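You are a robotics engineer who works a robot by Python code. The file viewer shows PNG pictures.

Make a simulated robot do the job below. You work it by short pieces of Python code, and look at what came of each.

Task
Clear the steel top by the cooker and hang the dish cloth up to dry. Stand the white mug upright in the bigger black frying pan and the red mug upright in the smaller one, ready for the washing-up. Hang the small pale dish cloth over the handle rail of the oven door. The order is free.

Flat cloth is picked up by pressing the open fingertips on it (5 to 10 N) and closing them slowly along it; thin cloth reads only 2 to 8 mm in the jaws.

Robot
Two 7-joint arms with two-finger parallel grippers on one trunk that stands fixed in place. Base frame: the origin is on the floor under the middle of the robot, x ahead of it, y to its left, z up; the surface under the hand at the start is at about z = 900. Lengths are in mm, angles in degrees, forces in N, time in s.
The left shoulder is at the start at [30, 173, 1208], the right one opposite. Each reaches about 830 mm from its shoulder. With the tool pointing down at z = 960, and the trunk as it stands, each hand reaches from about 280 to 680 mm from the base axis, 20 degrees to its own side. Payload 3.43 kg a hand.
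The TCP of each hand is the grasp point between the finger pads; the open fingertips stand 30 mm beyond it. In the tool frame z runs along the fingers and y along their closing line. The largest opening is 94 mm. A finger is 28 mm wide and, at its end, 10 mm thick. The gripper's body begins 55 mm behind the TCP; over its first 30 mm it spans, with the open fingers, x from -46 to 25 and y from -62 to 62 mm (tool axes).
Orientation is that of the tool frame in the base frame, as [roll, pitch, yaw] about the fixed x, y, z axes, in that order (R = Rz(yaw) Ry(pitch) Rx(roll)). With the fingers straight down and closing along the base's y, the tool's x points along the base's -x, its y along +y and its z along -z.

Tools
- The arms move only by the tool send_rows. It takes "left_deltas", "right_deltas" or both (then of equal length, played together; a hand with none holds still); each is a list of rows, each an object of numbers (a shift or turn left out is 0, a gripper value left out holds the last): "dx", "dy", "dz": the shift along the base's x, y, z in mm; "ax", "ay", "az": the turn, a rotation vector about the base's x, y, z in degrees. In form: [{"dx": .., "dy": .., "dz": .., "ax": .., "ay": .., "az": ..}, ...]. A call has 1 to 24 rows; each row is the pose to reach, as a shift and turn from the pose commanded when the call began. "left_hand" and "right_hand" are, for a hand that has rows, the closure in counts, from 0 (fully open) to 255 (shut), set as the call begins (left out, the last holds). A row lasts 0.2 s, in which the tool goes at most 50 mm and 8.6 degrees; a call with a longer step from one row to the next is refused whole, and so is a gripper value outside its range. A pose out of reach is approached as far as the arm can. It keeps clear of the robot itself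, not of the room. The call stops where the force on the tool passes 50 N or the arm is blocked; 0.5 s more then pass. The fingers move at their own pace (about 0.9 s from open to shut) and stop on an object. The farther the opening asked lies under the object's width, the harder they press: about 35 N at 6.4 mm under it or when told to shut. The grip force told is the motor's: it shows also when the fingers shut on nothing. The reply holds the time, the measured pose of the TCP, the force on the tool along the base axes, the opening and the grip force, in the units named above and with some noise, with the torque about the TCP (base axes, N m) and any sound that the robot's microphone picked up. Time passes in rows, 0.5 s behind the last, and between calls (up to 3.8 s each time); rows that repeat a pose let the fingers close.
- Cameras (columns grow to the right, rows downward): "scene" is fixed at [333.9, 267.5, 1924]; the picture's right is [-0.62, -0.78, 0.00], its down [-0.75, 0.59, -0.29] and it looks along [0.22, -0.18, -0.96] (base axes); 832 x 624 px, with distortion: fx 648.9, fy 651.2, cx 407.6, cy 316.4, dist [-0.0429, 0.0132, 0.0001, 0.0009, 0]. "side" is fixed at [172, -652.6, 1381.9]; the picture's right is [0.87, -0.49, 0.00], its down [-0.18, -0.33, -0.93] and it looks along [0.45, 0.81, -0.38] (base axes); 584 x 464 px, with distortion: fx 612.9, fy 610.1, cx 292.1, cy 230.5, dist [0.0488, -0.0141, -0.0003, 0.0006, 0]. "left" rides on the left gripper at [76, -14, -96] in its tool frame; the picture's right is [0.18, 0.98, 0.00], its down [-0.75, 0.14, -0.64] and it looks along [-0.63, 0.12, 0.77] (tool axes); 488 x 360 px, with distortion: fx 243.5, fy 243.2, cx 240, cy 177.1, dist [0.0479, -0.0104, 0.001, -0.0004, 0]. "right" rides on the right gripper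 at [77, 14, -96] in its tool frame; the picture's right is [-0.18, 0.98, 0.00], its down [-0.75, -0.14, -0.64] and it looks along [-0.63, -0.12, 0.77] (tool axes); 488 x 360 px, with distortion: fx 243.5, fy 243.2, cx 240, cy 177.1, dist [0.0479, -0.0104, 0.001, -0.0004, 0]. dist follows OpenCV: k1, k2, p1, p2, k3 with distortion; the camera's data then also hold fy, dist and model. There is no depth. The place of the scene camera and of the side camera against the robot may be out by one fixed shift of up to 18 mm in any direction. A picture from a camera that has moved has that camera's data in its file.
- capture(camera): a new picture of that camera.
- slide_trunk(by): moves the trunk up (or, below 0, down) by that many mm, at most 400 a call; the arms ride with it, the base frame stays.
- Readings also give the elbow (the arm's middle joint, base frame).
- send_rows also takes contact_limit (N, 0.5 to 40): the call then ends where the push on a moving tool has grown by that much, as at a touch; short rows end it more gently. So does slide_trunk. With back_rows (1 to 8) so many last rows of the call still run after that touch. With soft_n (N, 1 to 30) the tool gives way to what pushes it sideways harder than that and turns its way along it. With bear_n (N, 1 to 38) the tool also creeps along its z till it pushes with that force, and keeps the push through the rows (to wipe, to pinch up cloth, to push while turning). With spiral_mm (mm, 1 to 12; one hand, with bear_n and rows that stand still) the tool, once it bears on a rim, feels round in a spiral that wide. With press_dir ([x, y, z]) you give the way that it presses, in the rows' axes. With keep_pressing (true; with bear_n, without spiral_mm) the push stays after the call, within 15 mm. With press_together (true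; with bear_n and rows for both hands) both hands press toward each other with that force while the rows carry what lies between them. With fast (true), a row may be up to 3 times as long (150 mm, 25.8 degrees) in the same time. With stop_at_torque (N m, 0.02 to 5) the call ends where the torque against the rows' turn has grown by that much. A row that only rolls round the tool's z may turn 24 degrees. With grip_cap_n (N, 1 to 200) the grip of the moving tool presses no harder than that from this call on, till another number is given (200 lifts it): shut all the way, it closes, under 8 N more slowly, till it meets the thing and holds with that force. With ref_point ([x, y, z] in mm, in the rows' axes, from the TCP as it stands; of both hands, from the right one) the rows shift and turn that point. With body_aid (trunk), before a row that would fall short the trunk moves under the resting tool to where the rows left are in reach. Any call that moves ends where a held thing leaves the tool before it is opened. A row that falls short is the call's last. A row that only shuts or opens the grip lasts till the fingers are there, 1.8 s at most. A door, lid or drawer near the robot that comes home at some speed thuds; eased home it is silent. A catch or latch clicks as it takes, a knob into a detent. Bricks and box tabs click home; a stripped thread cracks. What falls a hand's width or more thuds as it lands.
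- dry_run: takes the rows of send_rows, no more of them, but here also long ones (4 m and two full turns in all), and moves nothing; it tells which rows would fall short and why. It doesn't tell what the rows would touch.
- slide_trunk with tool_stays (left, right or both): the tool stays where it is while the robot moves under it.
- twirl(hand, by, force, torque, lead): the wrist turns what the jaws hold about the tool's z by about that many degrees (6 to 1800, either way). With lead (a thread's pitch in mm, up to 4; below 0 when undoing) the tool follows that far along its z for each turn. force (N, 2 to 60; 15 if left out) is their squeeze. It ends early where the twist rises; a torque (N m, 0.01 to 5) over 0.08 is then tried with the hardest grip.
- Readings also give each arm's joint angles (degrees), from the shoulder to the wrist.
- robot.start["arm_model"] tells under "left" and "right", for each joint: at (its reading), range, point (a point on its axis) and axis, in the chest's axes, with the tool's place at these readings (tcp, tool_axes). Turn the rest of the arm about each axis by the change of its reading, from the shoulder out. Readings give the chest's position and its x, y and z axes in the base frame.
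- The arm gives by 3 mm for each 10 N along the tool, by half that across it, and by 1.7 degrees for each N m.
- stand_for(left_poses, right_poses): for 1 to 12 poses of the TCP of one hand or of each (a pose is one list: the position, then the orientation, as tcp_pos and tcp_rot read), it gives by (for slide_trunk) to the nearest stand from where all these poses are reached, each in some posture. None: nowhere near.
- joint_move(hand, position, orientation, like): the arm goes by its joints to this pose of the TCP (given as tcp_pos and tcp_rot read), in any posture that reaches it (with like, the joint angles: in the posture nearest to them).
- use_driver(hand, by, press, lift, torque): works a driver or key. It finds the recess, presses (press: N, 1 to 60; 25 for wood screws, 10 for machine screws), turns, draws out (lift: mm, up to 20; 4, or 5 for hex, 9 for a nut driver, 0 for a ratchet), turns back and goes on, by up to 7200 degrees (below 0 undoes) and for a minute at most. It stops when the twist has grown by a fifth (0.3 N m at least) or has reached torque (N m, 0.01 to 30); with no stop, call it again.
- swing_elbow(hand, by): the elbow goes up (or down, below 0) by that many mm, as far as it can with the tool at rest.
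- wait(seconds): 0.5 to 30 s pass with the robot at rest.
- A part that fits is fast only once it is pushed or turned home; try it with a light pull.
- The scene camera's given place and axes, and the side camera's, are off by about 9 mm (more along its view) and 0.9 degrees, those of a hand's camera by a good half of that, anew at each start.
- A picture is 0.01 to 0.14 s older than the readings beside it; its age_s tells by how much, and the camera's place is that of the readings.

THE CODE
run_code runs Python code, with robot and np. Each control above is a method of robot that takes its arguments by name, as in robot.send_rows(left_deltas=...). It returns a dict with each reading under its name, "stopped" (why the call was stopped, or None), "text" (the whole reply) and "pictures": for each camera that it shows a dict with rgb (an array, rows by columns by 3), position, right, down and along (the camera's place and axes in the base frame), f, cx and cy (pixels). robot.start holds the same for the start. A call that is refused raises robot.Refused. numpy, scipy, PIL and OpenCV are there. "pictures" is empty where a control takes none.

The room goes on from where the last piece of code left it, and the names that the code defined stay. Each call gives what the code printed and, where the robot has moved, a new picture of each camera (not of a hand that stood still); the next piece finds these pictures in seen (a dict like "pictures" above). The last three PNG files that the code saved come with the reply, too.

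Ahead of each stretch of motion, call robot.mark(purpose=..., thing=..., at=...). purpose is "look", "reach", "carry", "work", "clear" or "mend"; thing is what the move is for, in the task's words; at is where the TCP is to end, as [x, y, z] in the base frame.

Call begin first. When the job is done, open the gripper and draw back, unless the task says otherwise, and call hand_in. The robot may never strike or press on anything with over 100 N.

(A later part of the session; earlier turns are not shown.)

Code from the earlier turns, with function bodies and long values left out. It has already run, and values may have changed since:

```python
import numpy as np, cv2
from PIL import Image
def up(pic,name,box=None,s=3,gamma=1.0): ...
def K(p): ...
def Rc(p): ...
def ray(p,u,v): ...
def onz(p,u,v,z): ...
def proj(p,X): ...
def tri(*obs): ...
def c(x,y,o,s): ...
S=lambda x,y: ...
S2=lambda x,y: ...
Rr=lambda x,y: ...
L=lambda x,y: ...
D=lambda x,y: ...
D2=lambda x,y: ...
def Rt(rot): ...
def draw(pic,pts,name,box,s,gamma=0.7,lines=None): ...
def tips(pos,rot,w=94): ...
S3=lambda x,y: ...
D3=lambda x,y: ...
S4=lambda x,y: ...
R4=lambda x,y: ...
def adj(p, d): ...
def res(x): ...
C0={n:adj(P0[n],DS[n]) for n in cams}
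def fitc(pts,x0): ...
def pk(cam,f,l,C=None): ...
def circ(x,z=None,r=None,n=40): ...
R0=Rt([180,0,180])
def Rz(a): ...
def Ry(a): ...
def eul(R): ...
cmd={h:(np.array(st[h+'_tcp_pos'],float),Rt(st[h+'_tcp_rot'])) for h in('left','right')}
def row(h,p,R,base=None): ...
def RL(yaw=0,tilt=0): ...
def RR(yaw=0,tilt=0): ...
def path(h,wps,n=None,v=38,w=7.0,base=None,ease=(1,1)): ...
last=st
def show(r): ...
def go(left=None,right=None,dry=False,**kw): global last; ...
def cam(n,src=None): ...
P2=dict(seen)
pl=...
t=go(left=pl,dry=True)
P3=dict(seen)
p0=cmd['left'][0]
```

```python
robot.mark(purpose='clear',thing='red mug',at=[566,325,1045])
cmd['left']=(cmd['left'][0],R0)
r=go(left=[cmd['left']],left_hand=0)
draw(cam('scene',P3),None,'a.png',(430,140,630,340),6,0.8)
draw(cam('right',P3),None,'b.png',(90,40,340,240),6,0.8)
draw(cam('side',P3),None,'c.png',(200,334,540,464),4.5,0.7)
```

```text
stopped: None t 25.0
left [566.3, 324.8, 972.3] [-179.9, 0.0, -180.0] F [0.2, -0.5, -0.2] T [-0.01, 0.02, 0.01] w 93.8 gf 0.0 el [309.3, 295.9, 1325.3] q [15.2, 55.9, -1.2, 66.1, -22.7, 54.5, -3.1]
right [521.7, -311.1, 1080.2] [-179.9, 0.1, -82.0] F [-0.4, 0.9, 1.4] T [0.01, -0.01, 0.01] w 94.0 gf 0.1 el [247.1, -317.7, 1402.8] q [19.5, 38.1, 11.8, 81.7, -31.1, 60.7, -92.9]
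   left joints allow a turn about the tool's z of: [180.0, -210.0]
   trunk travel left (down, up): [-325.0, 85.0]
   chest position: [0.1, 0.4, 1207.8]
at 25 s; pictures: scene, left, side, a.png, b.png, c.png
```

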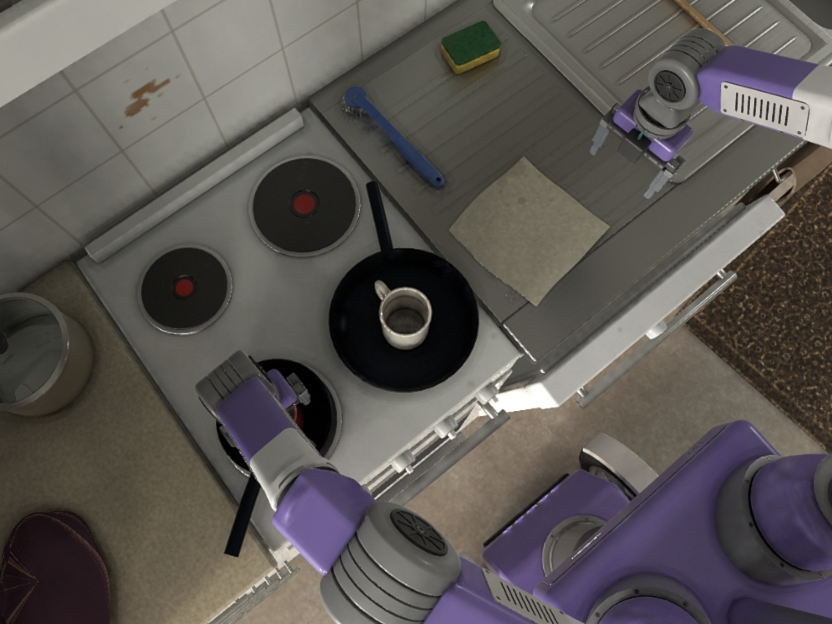

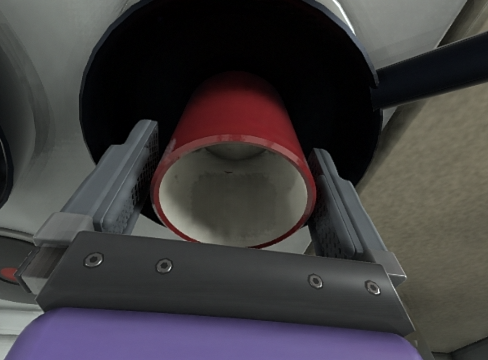

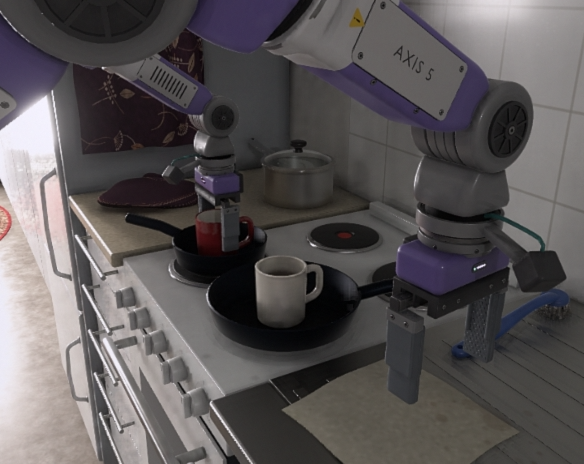

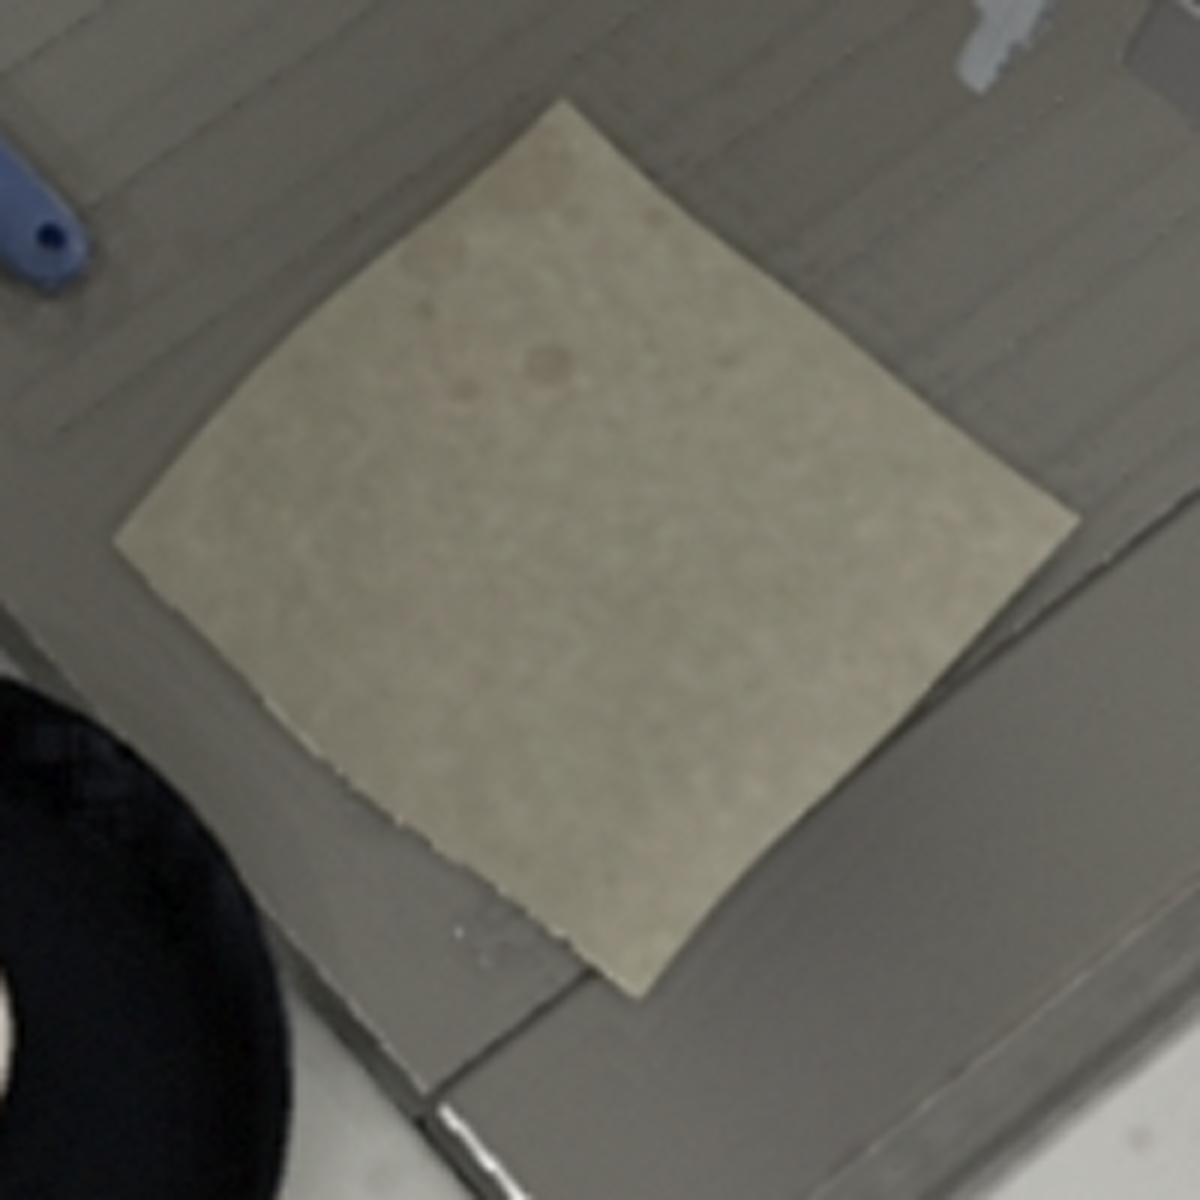

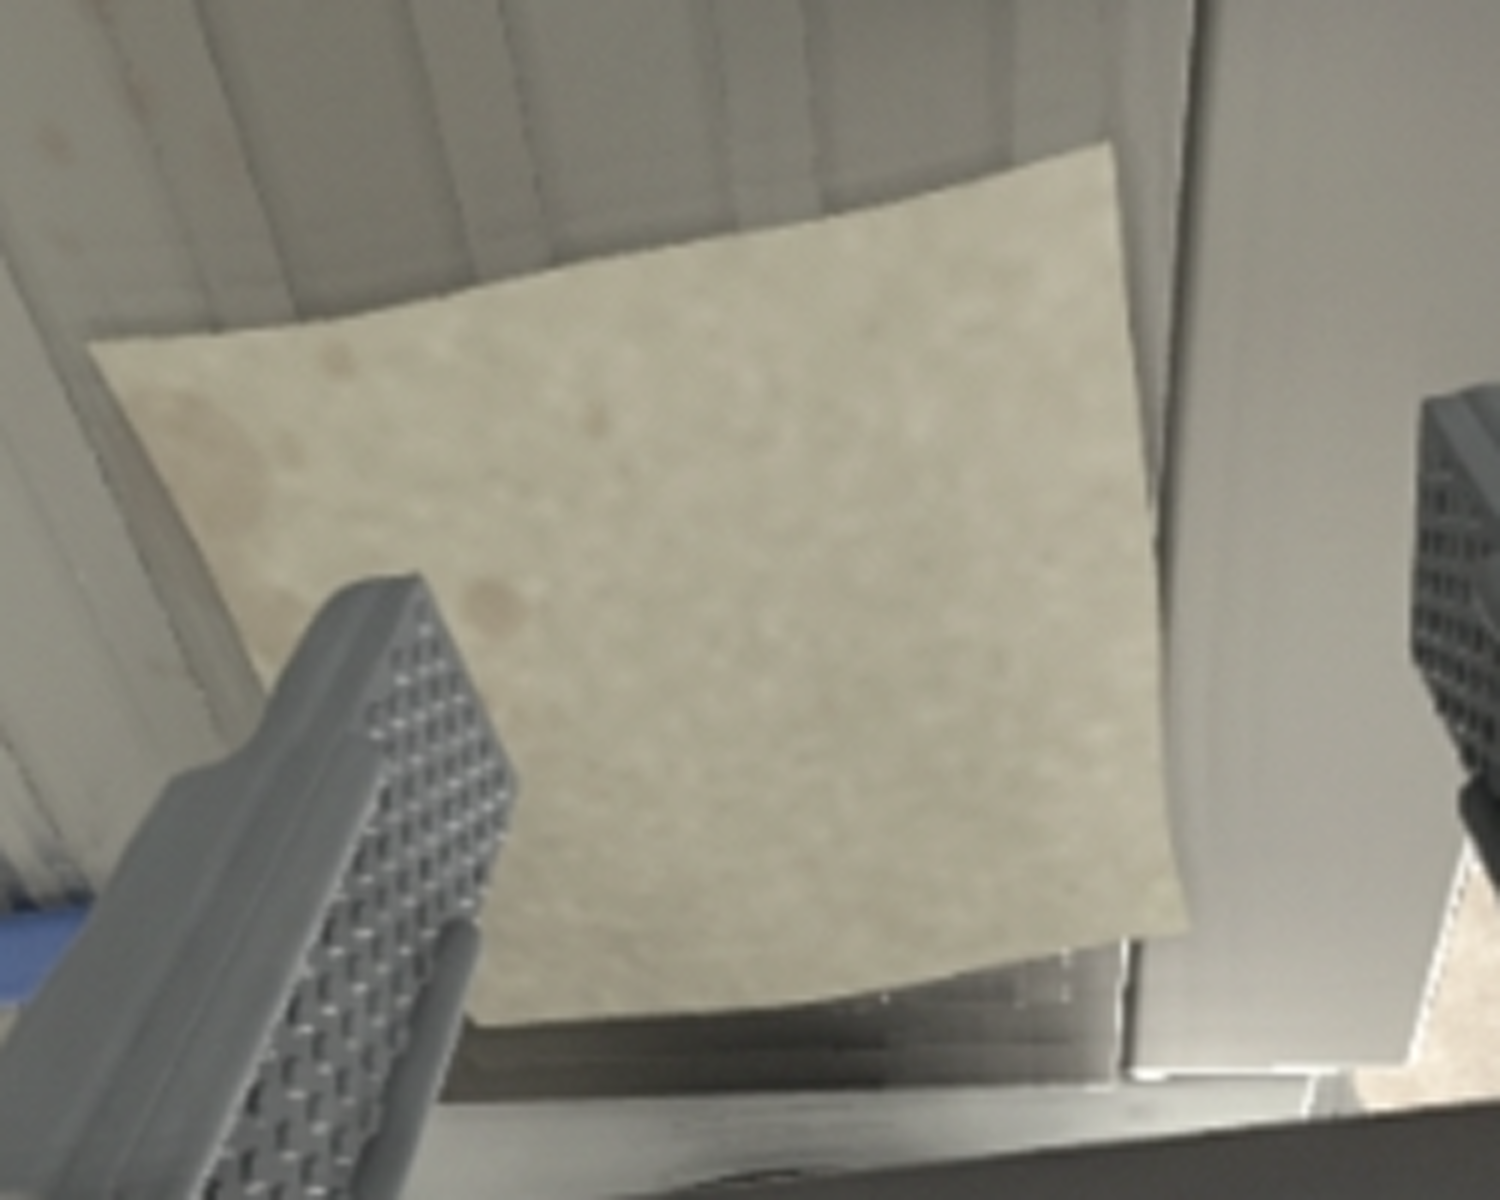

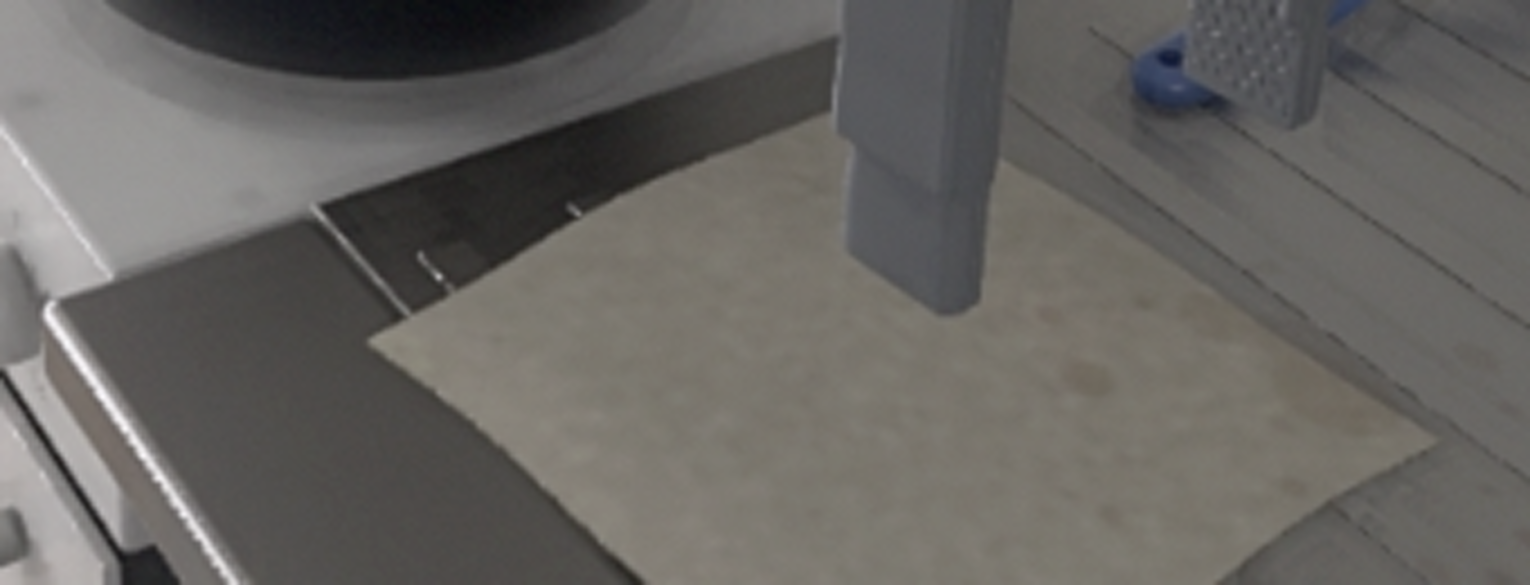

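```python
cs,cr,cd=cam('scene',P3),cam('right',P3),cam('side',P3)
S5=lambda x,y:c(x,y,(430,140),6);R5=lambda x,y:c(x,y,(90,40),6);D5=lambda x,y:c(x,y,(200,334),4.5)
print('A',tri((cs,*S5(638,1000)),(cr,*R5(1189,932)),(cd,*D5(366,343))))
print('C',tri((cs,*S5(1082,520)),(cr,*R5(1110,141))))
print('D',tri((cs,*S5(563,96)),(cr,*R5(87,343)),(cd,*D5(1440,440))))
print('B',onz(cs,*S5(113,541),895))
print('front',[onz(cr,*R5(*q),896).round(1).tolist() for q in [(1189,932),(1174,830),(1165,700),(1158,570),(1140,400),(1124,260),(1110,141)]])
print('left',[onz(cs,*S5(*q),896).round(1).tolist() for q in [(638,1000),(565,940),(480,875),(400,820),(320,757),(200,635)]])
print('right',[onz(cr,*R5(*q),896).round(1).tolist() for q in [(1110,141),(980,176),(820,215),(640,252),(440,296)]])
S6=lambda x,y:c(x,y,(280,340),5);c2=cam('scene',P2)
for q in [(250,1055),(283,1098),(1115,348),(1152,388),(750,650),(780,690),(295,1018),(1072,380),(240,915)]:print(q,onz(c2,*S6(*q),745).round(1))
S7=lambda x,y:c(x,y,(480,150),4)
for q in [(250,932),(318,1022),(1218,258),(1152,180),(400,1020),(1020,495)]:print('dw',q,onz(C0['scene'],*S7(*q),830).round(1),onz(C0['scene'],*S7(*q),760).round(1))
```

```text
A (array([ 458.6, -115.2,  896.1]), [1.2, 0.6, 0.7])
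C (array([ 488.5, -311.9,  897.2]), [1.2, 1.2])
D (array([ 684.1, -283.4,  895.1]), [1.4, 1.1, 0.3])
B [656.00078606 -87.5418961  895.        ]
front [[458.0, -115.4, 896.0], [464.4, -151.0, 896.0], [469.2, -190.6, 896.0], [473.0, -225.0, 896.0], [479.1, -263.7, 896.0], [483.7, -291.2, 896.0], [487.2, -311.9, 896.0]]
left [[459.9, -115.4, 896.0], [485.5, -110.8, 896.0], [514.5, -104.5, 896.0], [540.6, -97.4, 896.0], [568.8, -91.7, 896.0], [618.0, -88.5, 896.0]]
right [[487.2, -311.9, 896.0], [510.2, -307.2, 896.0], [539.5, -301.9, 896.0], [573.5, -296.8, 896.0], [612.6, -290.2, 896.0]]
(250, 1055) [364.9 397.9 745. ]
(283, 1098) [346.7 397.2 745. ]
(1115, 348) [367.7   6.8 745. ]
(1152, 388) [348.4   5.6 745. ]
(750, 650) [365.7 177.9 745. ]
(780, 690) [348.4 178.2 745. ]
(295, 1018) [365.1 378.5 745. ]
(1072, 380) [368.5  26.6 745. ]
(240, 915) [404.1 373.4 745. ]
dw (250, 932) [358.5 -57.8 830. ] [359.8 -77.8 760. ]
dw (318, 1022) [311.8 -55.2 830. ] [310.1 -75.  760. ]
dw (1218, 258) [ 316.6 -626.4  830. ] [ 315.2 -683.   760. ]
dw (1152, 180) [ 363.4 -631.4  830. ] [ 365.  -688.3  760. ]
dw (400, 1020) [291.  -83.2 830. ] [ 287.9 -104.8  760. ]
dw (1020, 495) [ 292.5 -465.6  830. ] [ 289.5 -511.8  760. ]
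at 25 s; pictures: none, as the robot has not moved
```

```python
th=8.3;U=np.array([np.cos(np.radians(th)),np.sin(np.radians(th)),0]);V=np.array([-U[1],U[0],0])
F0=np.array([472.5,-214,896.]);PC=F0+43*U;H=78
def pair(tip,yaw,tilt,h):
    # tip: middle between the two fingertip ends
    v=Rz(yaw)@[0,1,0];Rl,Rr_=RL(yaw,tilt),RR(yaw,tilt);tip=np.array(tip,float)
    return (tip+h*v-30*Rl[:,2],Rl),(tip-h*v-30*Rr_[:,2],Rr_)
print(pair(PC,th,0,H))
def trial(yc,tilt,h=75):
    seq=[pair(PC+[0,0,60],th,0,H),pair(PC,th,0,H),pair(PC+[0,0,100],th,0,h),pair((460,-170,1050),4,0,h),pair((400,-30,1050),0,0,h),pair((385,yc,1000),0,0,h),pair((382,yc,890),0,0,h),pair((360,yc,850),0,tilt*.5,h),pair((348,yc,800),0,tilt*.8,h),pair((326,yc,750),0,tilt,h),pair((300,yc,830),0,tilt,h)]
    lp=[((566,325,1045),R0),((530,80,1070),RL(45))]+[s[0] for s in seq]
    rp=[cmd['right'],cmd['right']]+[s[1] for s in seq]
    return go(left=lp,right=rp,dry=True)
for yc in (150,175,200):
    for tilt in (10,18,25): print(yc,tilt,trial(yc,tilt))
```

```text
((array([ 503.78982525, -130.60967181,  926.        ]), array([[-1.44356201e-01,  9.89525789e-01,  1.21181959e-16],
       [ 9.89525789e-01,  1.44356201e-01,  1.76785359e-17],
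       [ 0.00000000e+00,  1.22464680e-16, -1.00000000e+00]])), (array([ 526.30939261, -284.9756949 ,  926.        ]), array([[ 1.44356201e-01, -9.89525789e-01, -1.21181959e-16],
       [-9.89525789e-01, -1.44356201e-01, -1.76785359e-17],
       [ 0.00000000e+00,  1.22464680e-16, -1.00000000e+00]])))
150 10 every row is in reach
150 18 left hand would fall short: row 12 (row 12: the arm would meet the other arm; short by 11.0 mm and 1.0 degrees; another posture of the arm reaches the last pose; with body_aid the robot looks for a place from which the rows are in reach)
150 25 left hand would fall short: row 12, 13 (row 12: the arm would meet the other arm; short by 49.0 mm and 5.0 degrees; the last pose is in reach with the trunk moved by 50.0 mm; with body_aid the robot looks for a place from which the rows are in reach)
175 10 every row is in reach
175 18 every row is in reach
175 25 left hand would fall short: row 12 (row 12: the arm would meet the other arm; short by 39.0 mm and 4.0 degrees; another posture of the arm reaches the last pose; with body_aid the robot looks for a place from which the rows are in reach)
200 10 every row is in reach
200 18 every row is in reach
200 25 left hand would fall short: row 12 (row 12: the arm would meet the other arm; short by 39.0 mm and 4.0 degrees; another posture of the arm reaches the last pose; with body_aid the robot looks for a place from which the rows are in reach)
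at 25 s; pictures: scene, side
```

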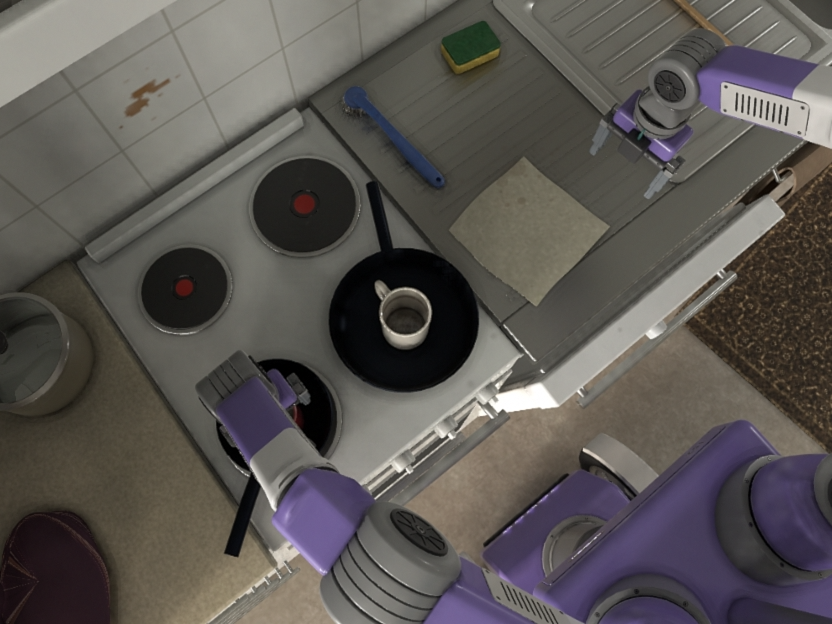

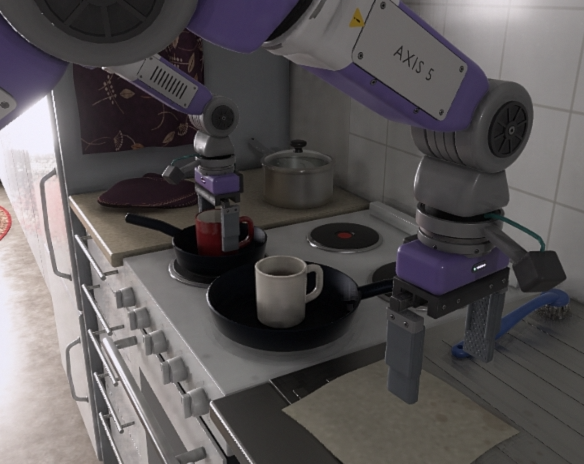

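```python
def sync(h,r=None,R=None):
    r=r or last;cmd[h]=(np.array(r[h+'_tcp_pos'],float),cmd[h][1] if R is None else R)
sync('left');sync('right')
gl,gr=pair(PC+[0,0,70],th,0,H)
p0=cmd['left'][0]
pl=path('left',[(p0+[0,0,68],R0),((556,280,1073),RL(82)),((525,70,1078),RL(42)),((507,-95,1045),RL(12)),gl],v=38)
pr=[cmd['right']]*(len(pl)-9)+path('right',[gr],n=7)
t=go(left=pl,right=pr,dry=True);print(len(pl),t)
if t.startswith('every'):
    robot.mark(purpose='reach',thing='dish cloth',at=[504,-131,926])
    r=go(left=pl,right=pr)
```

```text
18 every row is in reach
stopped: None t 29.1
left [503.1, -131.4, 995.9] [180.0, -0.1, 98.3] F [-0.3, 0.4, 0.5] T [0.0, 0.0, -0.02] w 93.8 gf 0.0 el [315.7, 70.1, 1320.5] q [-23.3, 71.4, 14.7, 64.5, -36.6, 61.1, -29.7]
right [526.6, -285.3, 995.4] [-179.9, 0.1, -81.6] F [-0.6, 0.5, -1.0] T [-0.01, 0.02, 0.02] w 94.0 gf 0.1 el [278.6, -311.6, 1366.2] q [18.1, 46.8, 9.2, 84.0, -34.7, 50.6, -87.8]
   left joints allow a turn about the tool's z of: [150.0, -240.0]
   right joints allow a turn about the tool's z of: [320.0, -100.0]
   trunk travel left (down, up): [-325.0, 85.0]
   chest position: [-0.0, 0.4, 1207.8]
at 29 s; pictures: scene, right, left, side
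```

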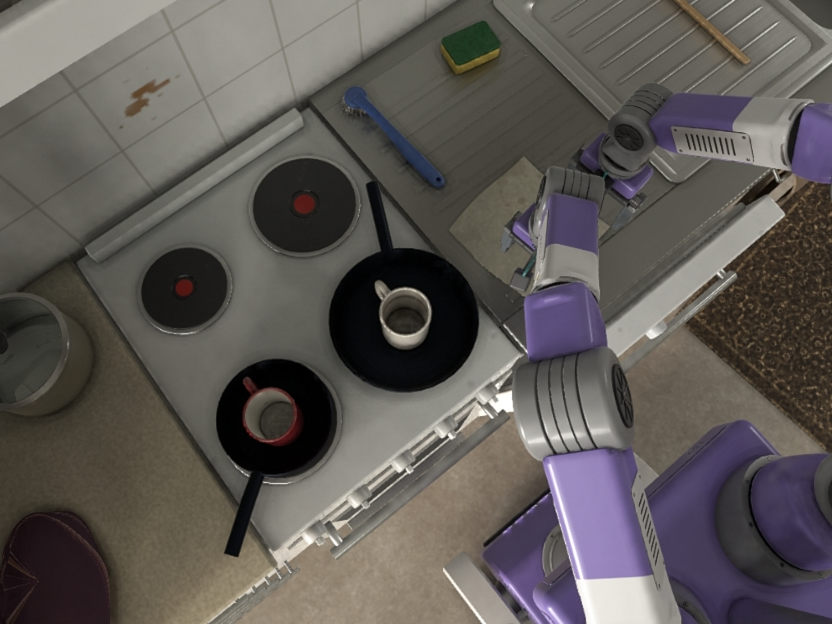

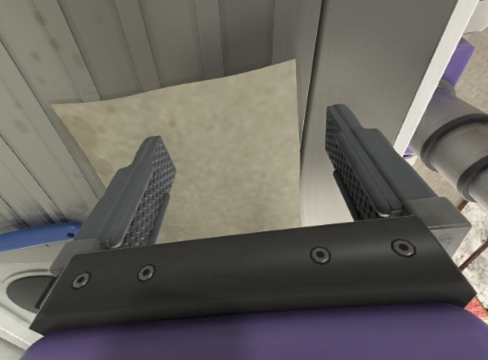

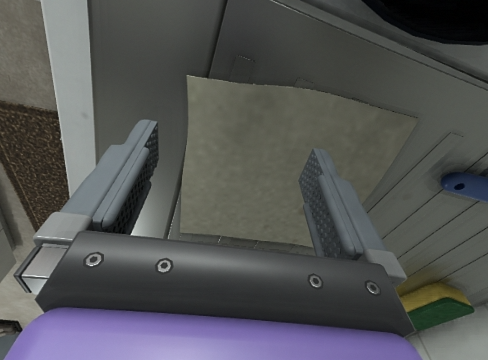

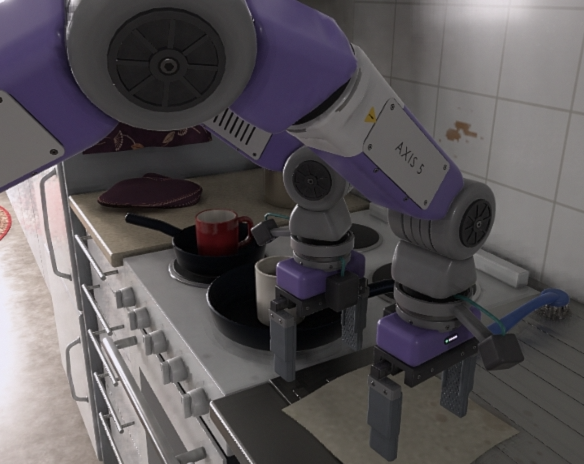

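```python
P4=dict(seen)
gl,gr=pair(PC,th,0,H)
pts=np.vstack([tips(gl[0],eul(gl[1]),54),tips(gr[0],eul(gr[1]),54),[[458.6,-115.2,896],[488,-311.9,896],[684,-283.4,895],[656,-87.5,895]]])
draw(cam('left'),pts,'a.png',(140,40,440,260),5,0.7)
draw(cam('right'),pts,'b.png',(40,30,360,260),4.5,0.9)
print(tri((cam('left'),187,75.5),(cam('side'),281.5,410)),tri((cam('left'),180.3,232.5),(cam('right'),295.5,59)))
```

```text
(array([ 459.3, -116.1,  896.2]), [1.0, 1.0]) (array([ 488.5, -311.8,  897.2]), [1.6, 1.6])
at 29 s; pictures: a.png, b.png
```

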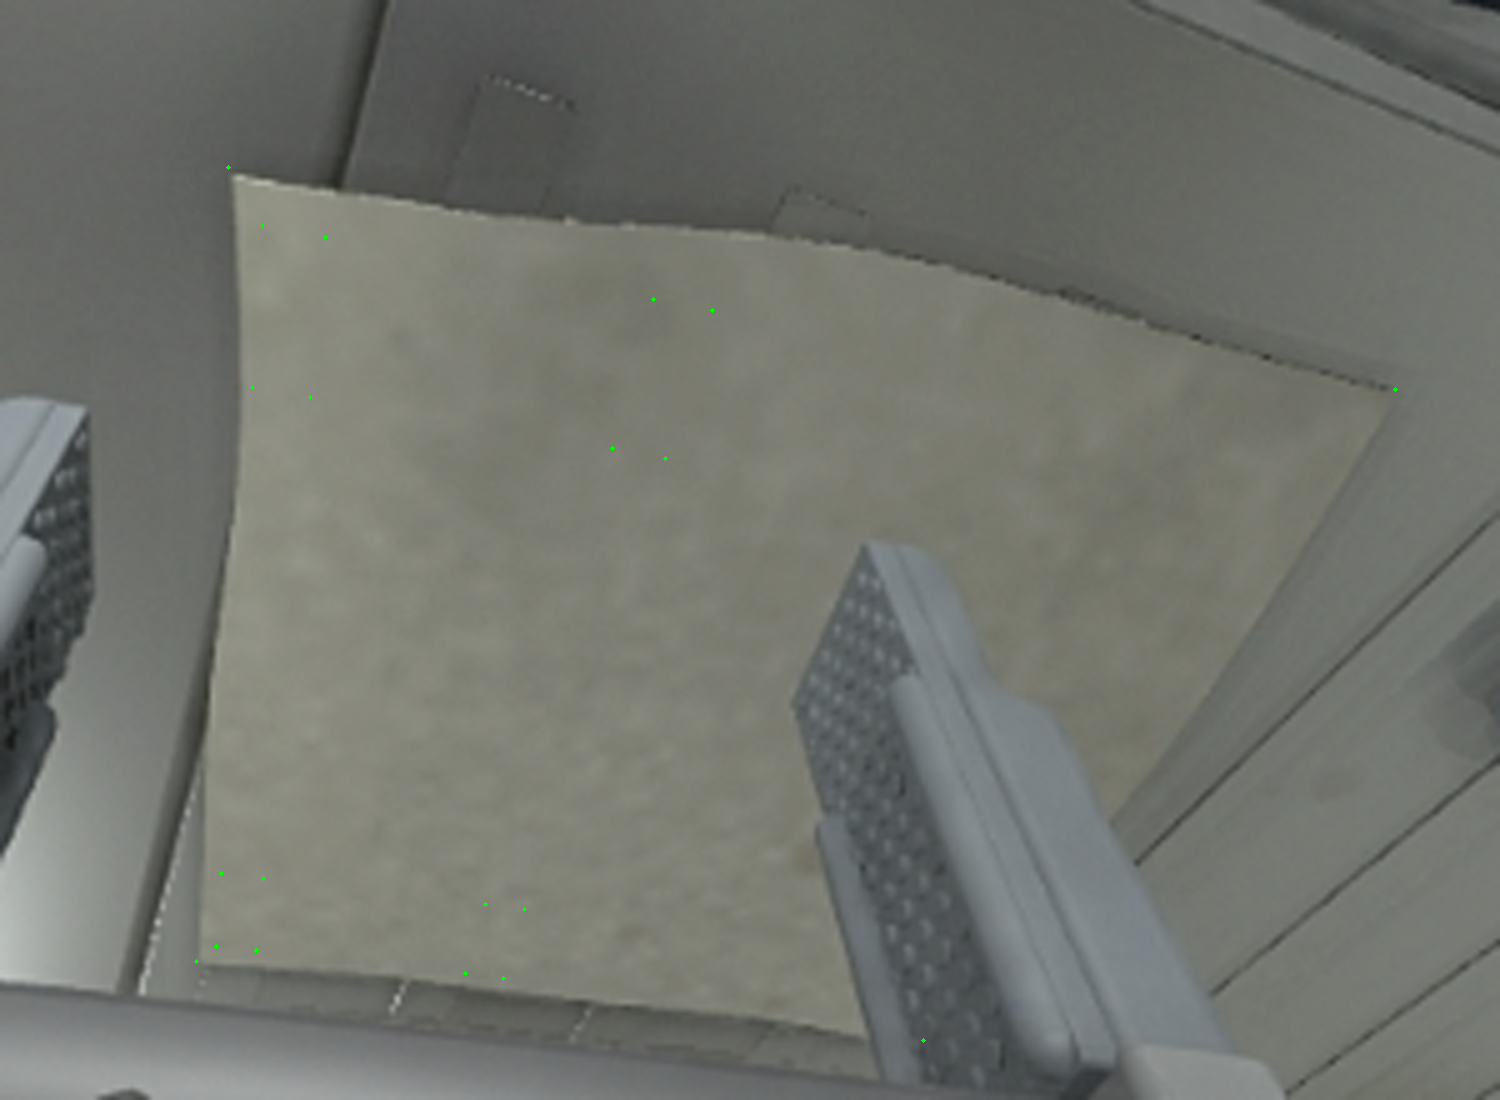

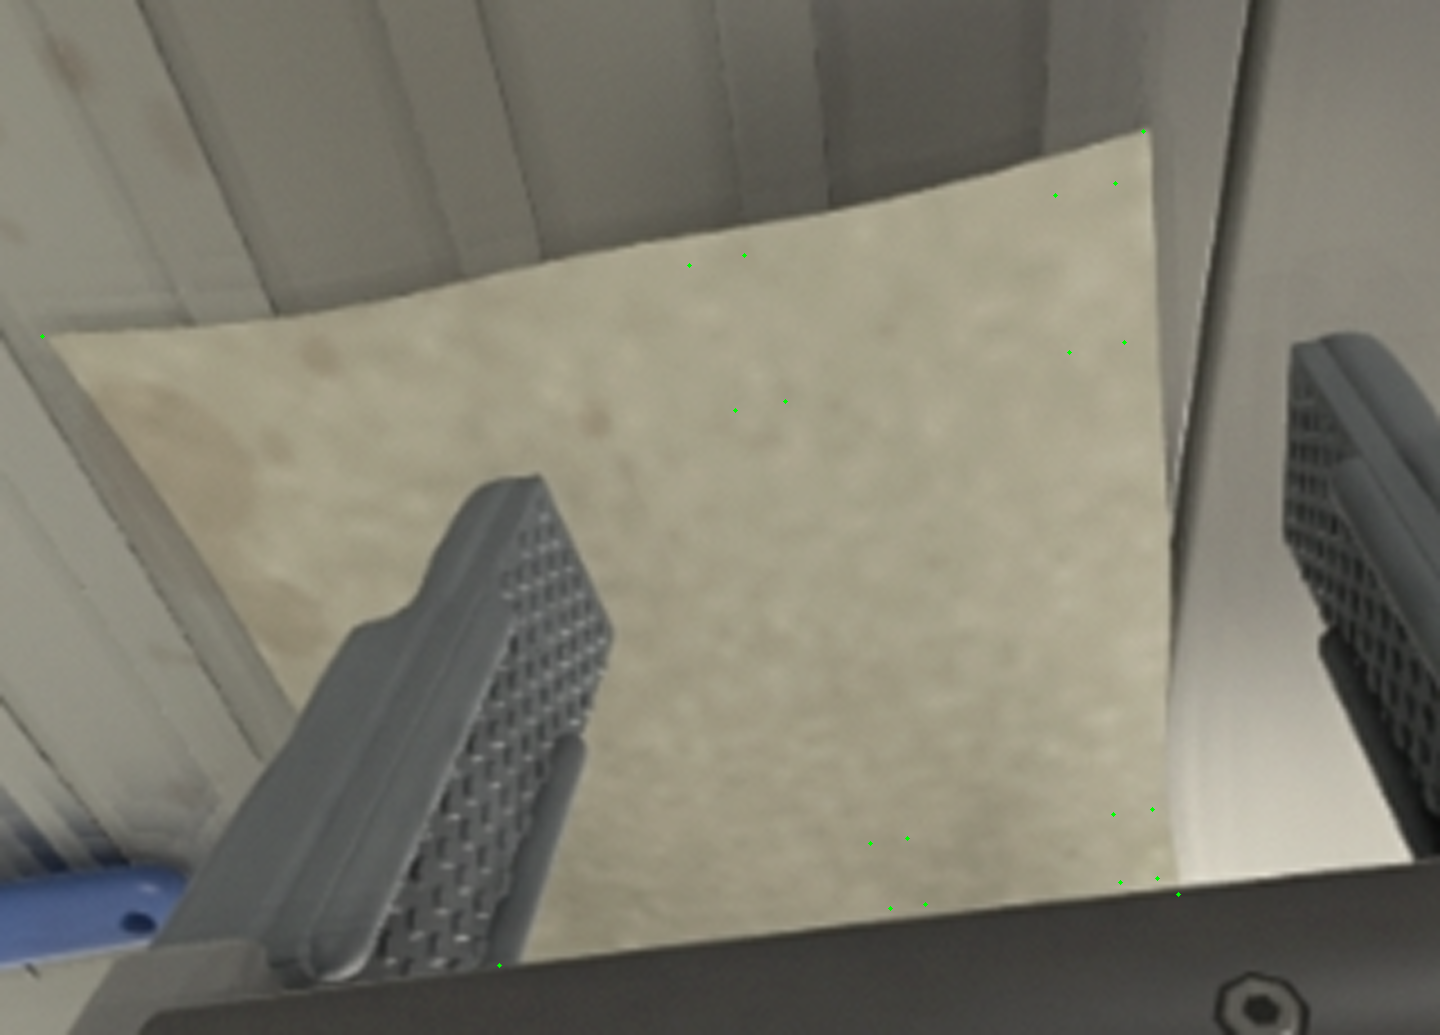

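```python
PC=F0+46*U;H=77
sync('left');sync('right')
gl,gr=pair(PC+[0,0,4],th,0,H)
r=go(left=path('left',[gl],n=5),right=path('right',[gr],n=5),left_hand=114,right_hand=114)
robot.mark(purpose='work',thing='dish cloth',at=[507,-131,925])
r=go(left=[cmd['left']]*5,right=[cmd['right']]*5,bear_n=7,keep_pressing=True)
```

```text
stopped: None t 30.5
left [506.1, -130.0, 932.5] [180.0, 0.0, 98.3] F [-0.3, 1.2, 2.3] T [-0.01, 0.03, -0.04] w 52.0 gf 0.2 el [324.4, 66.7, 1275.0] q [-21.3, 79.2, 14.4, 61.1, -39.7, 56.8, -29.4]
right [527.9, -281.2, 932.5] [-180.0, 0.2, -81.5] F [-0.9, 0.3, 3.9] T [0.0, -0.02, 0.0] w 51.0 gf 0.2 el [298.1, -310.0, 1328.3] q [18.8, 54.4, 7.2, 81.9, -36.8, 44.8, -86.6]
   left joints allow a turn about the tool's z of: [150.0, -240.0]
   right joints allow a turn about the tool's z of: [320.0, -100.0]
   trunk travel left (down, up): [-325.0, 85.0]
   chest position: [-0.4, 0.6, 1207.8]
stopped: None t 32.0
left [506.0, -129.9, 932.4] [179.9, 0.0, 98.3] F [-0.2, 0.5, 5.9] T [-0.05, 0.04, -0.02] w 52.0 gf 0.0 el [324.4, 66.7, 1275.0] q [-21.3, 79.2, 14.4, 61.1, -39.7, 56.7, -29.4]
right [528.1, -280.8, 932.4] [-179.8, 0.0, -81.6] F [-0.2, 0.9, 5.8] T [0.0, 0.07, 0.0] w 50.8 gf 1.1 el [297.3, -309.9, 1329.8] q [18.6, 54.5, 7.0, 82.0, -37.0, 44.5, -86.2]
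   left joints allow a turn about the tool's z of: [150.0, -240.0]
   right joints allow a turn about the tool's z of: [320.0, -100.0]
   trunk travel left (down, up): [-325.0, 85.0]
   chest position: [-0.6, 0.8, 1208.0]
at 32 s; pictures: scene, right, left, side
```

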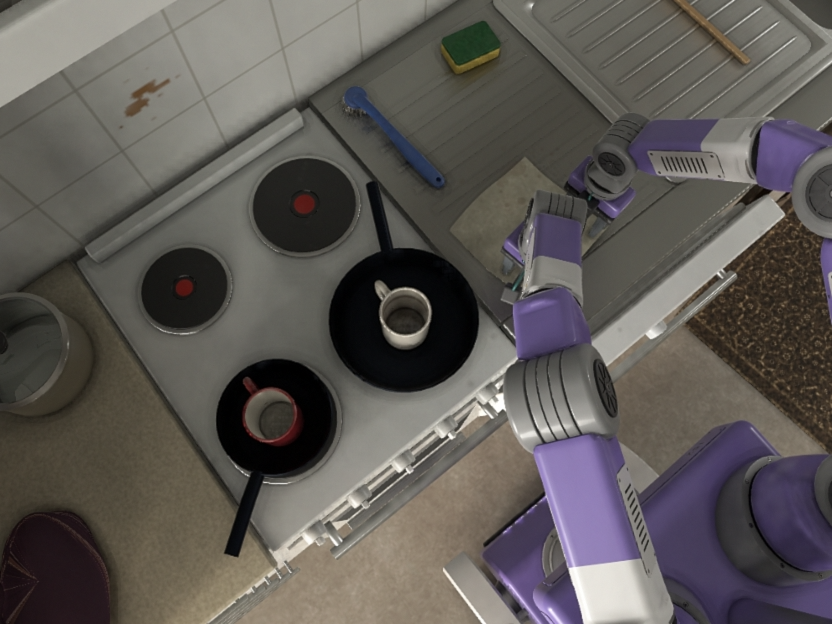

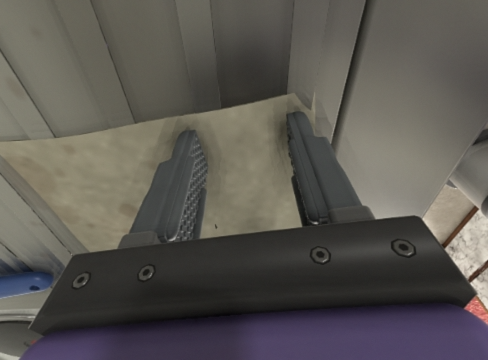

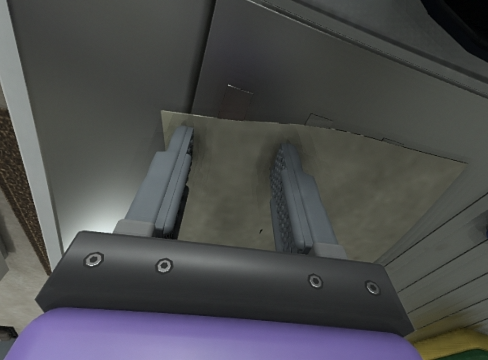

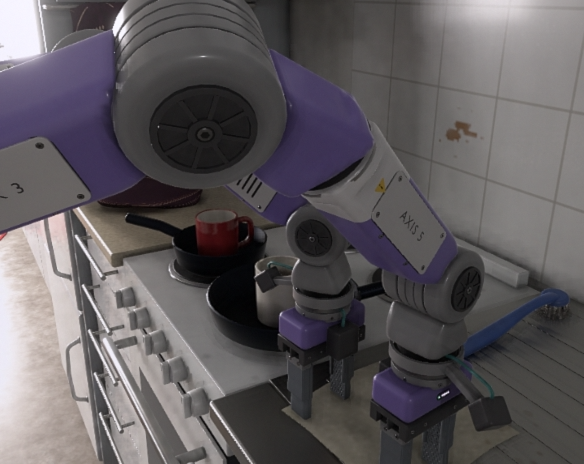

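```python
P5=dict(seen);r5=r
r=go(left=[cmd['left']]*9,right=[cmd['right']]*9,bear_n=7,left_hand=255,right_hand=255,grip_cap_n=7.5)
```

```text
stopped: None t 38.0
left [505.9, -130.3, 932.2] [179.7, 0.0, 98.2] F [-0.1, -0.1, 8.1] T [0.03, 0.01, 0.03] w 0.0 gf 21.8 el [324.4, 66.7, 1275.0] q [-21.3, 79.1, 14.3, 61.2, -39.7, 56.4, -29.4]
right [527.5, -280.8, 932.3] [-179.6, 0.0, -81.8] F [-1.0, 0.3, 7.1] T [0.07, -0.01, -0.05] w 0.1 gf 13.0 el [300.3, -307.2, 1328.9] q [18.7, 54.3, 6.9, 82.4, -37.1, 44.0, -85.9]
   left joints allow a turn about the tool's z of: [150.0, -240.0]
   right joints allow a turn about the tool's z of: [320.0, -100.0]
   trunk travel left (down, up): [-325.0, 85.0]
   chest position: [-0.8, 0.8, 1208.1]
at 38 s; pictures: scene, right, left, side
```

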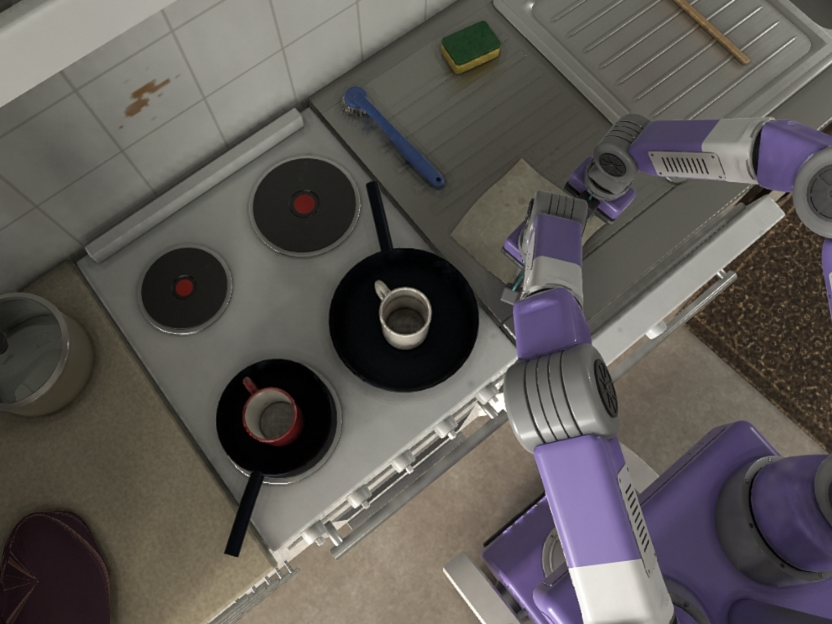

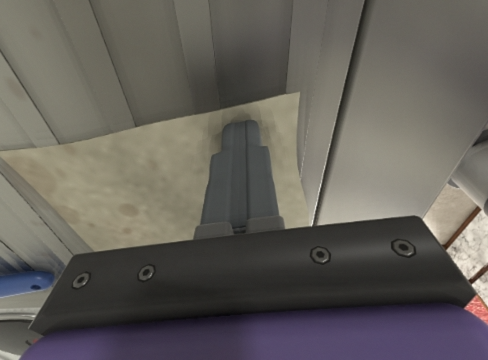

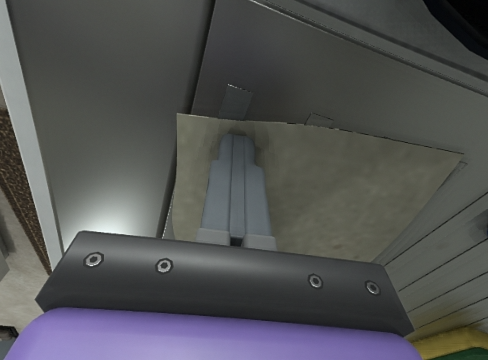

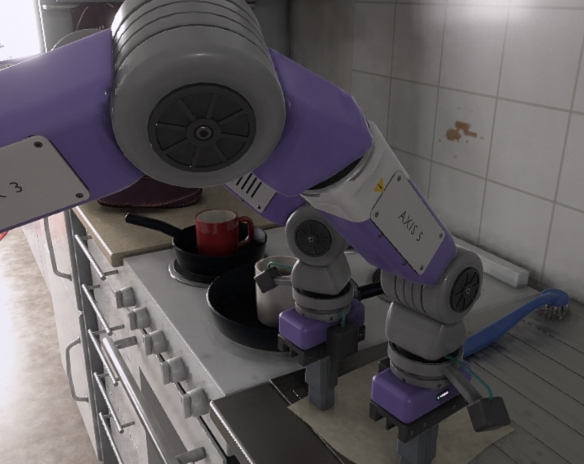

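```python
P6=dict(seen)
def two(a,b,box,s,name,g=0.7):
    ims=[]
    for p in (a,b):
        im=p['rgb'][box[1]:box[3],box[0]:box[2]];im=(255*(im/255.)**g).astype(np.uint8)
        ims.append(cv2.resize(im,None,fx=s,fy=s,interpolation=cv2.INTER_CUBIC))
    Image.fromarray(np.vstack(ims)).save(name)
two(P5['left'],P6['left'],(140,90,488,250),4,'a.png',0.6)
two(P5['right'],P6['right'],(0,80,348,240),4,'b.png',0.8)
two(P5['side'],P6['side'],(260,350,530,464),5,'c.png',0.6)
print(r['text'])
```

```text
clock: 38.0
left_tcp_pos: [505.9, -130.3, 932.2]
left_tcp_rot: [179.7, 0.0, 98.2]
left_ft_force: [-0.1, -0.1, 8.1]
left_mean force: [0.22, -0.05, 7.09]
left_ft_torque: [0.03, 0.01, 0.03]
left_grip_width: 0.0
left_finger_force: 21.8
left_joint angles: [-21.3, 79.1, 14.3, 61.2, -39.7, 56.4, -29.4]
left_elbow: [324.4, 66.7, 1275.0]
right_tcp_pos: [527.5, -280.8, 932.3]
right_tcp_rot: [-179.6, 0.0, -81.8]
right_ft_force: [-1.0, 0.3, 7.1]
right_mean force: [-0.2, -0.4, 6.75]
right_ft_torque: [0.07, -0.01, -0.05]
right_grip_width: 0.1
right_finger_force: 13.0
right_joint angles: [18.7, 54.3, 6.9, 82.4, -37.1, 44.0, -85.9]
right_elbow: [300.3, -307.2, 1328.9]
left joints allow a turn about the tool's z of: [150.0, -240.0]
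right joints allow a turn about the tool's z of: [320.0, -100.0]
trunk travel left (down, up): [-325.0, 85.0]
chest position: [-0.8, 0.8, 1208.1]
chest axes: [[1.0, 0.0, 0.0011], [0.0, 1.0, -0.0004], [-0.0011, 0.0004, 1.0]]
at 38 s; pictures: a.png, b.png, c.png
```

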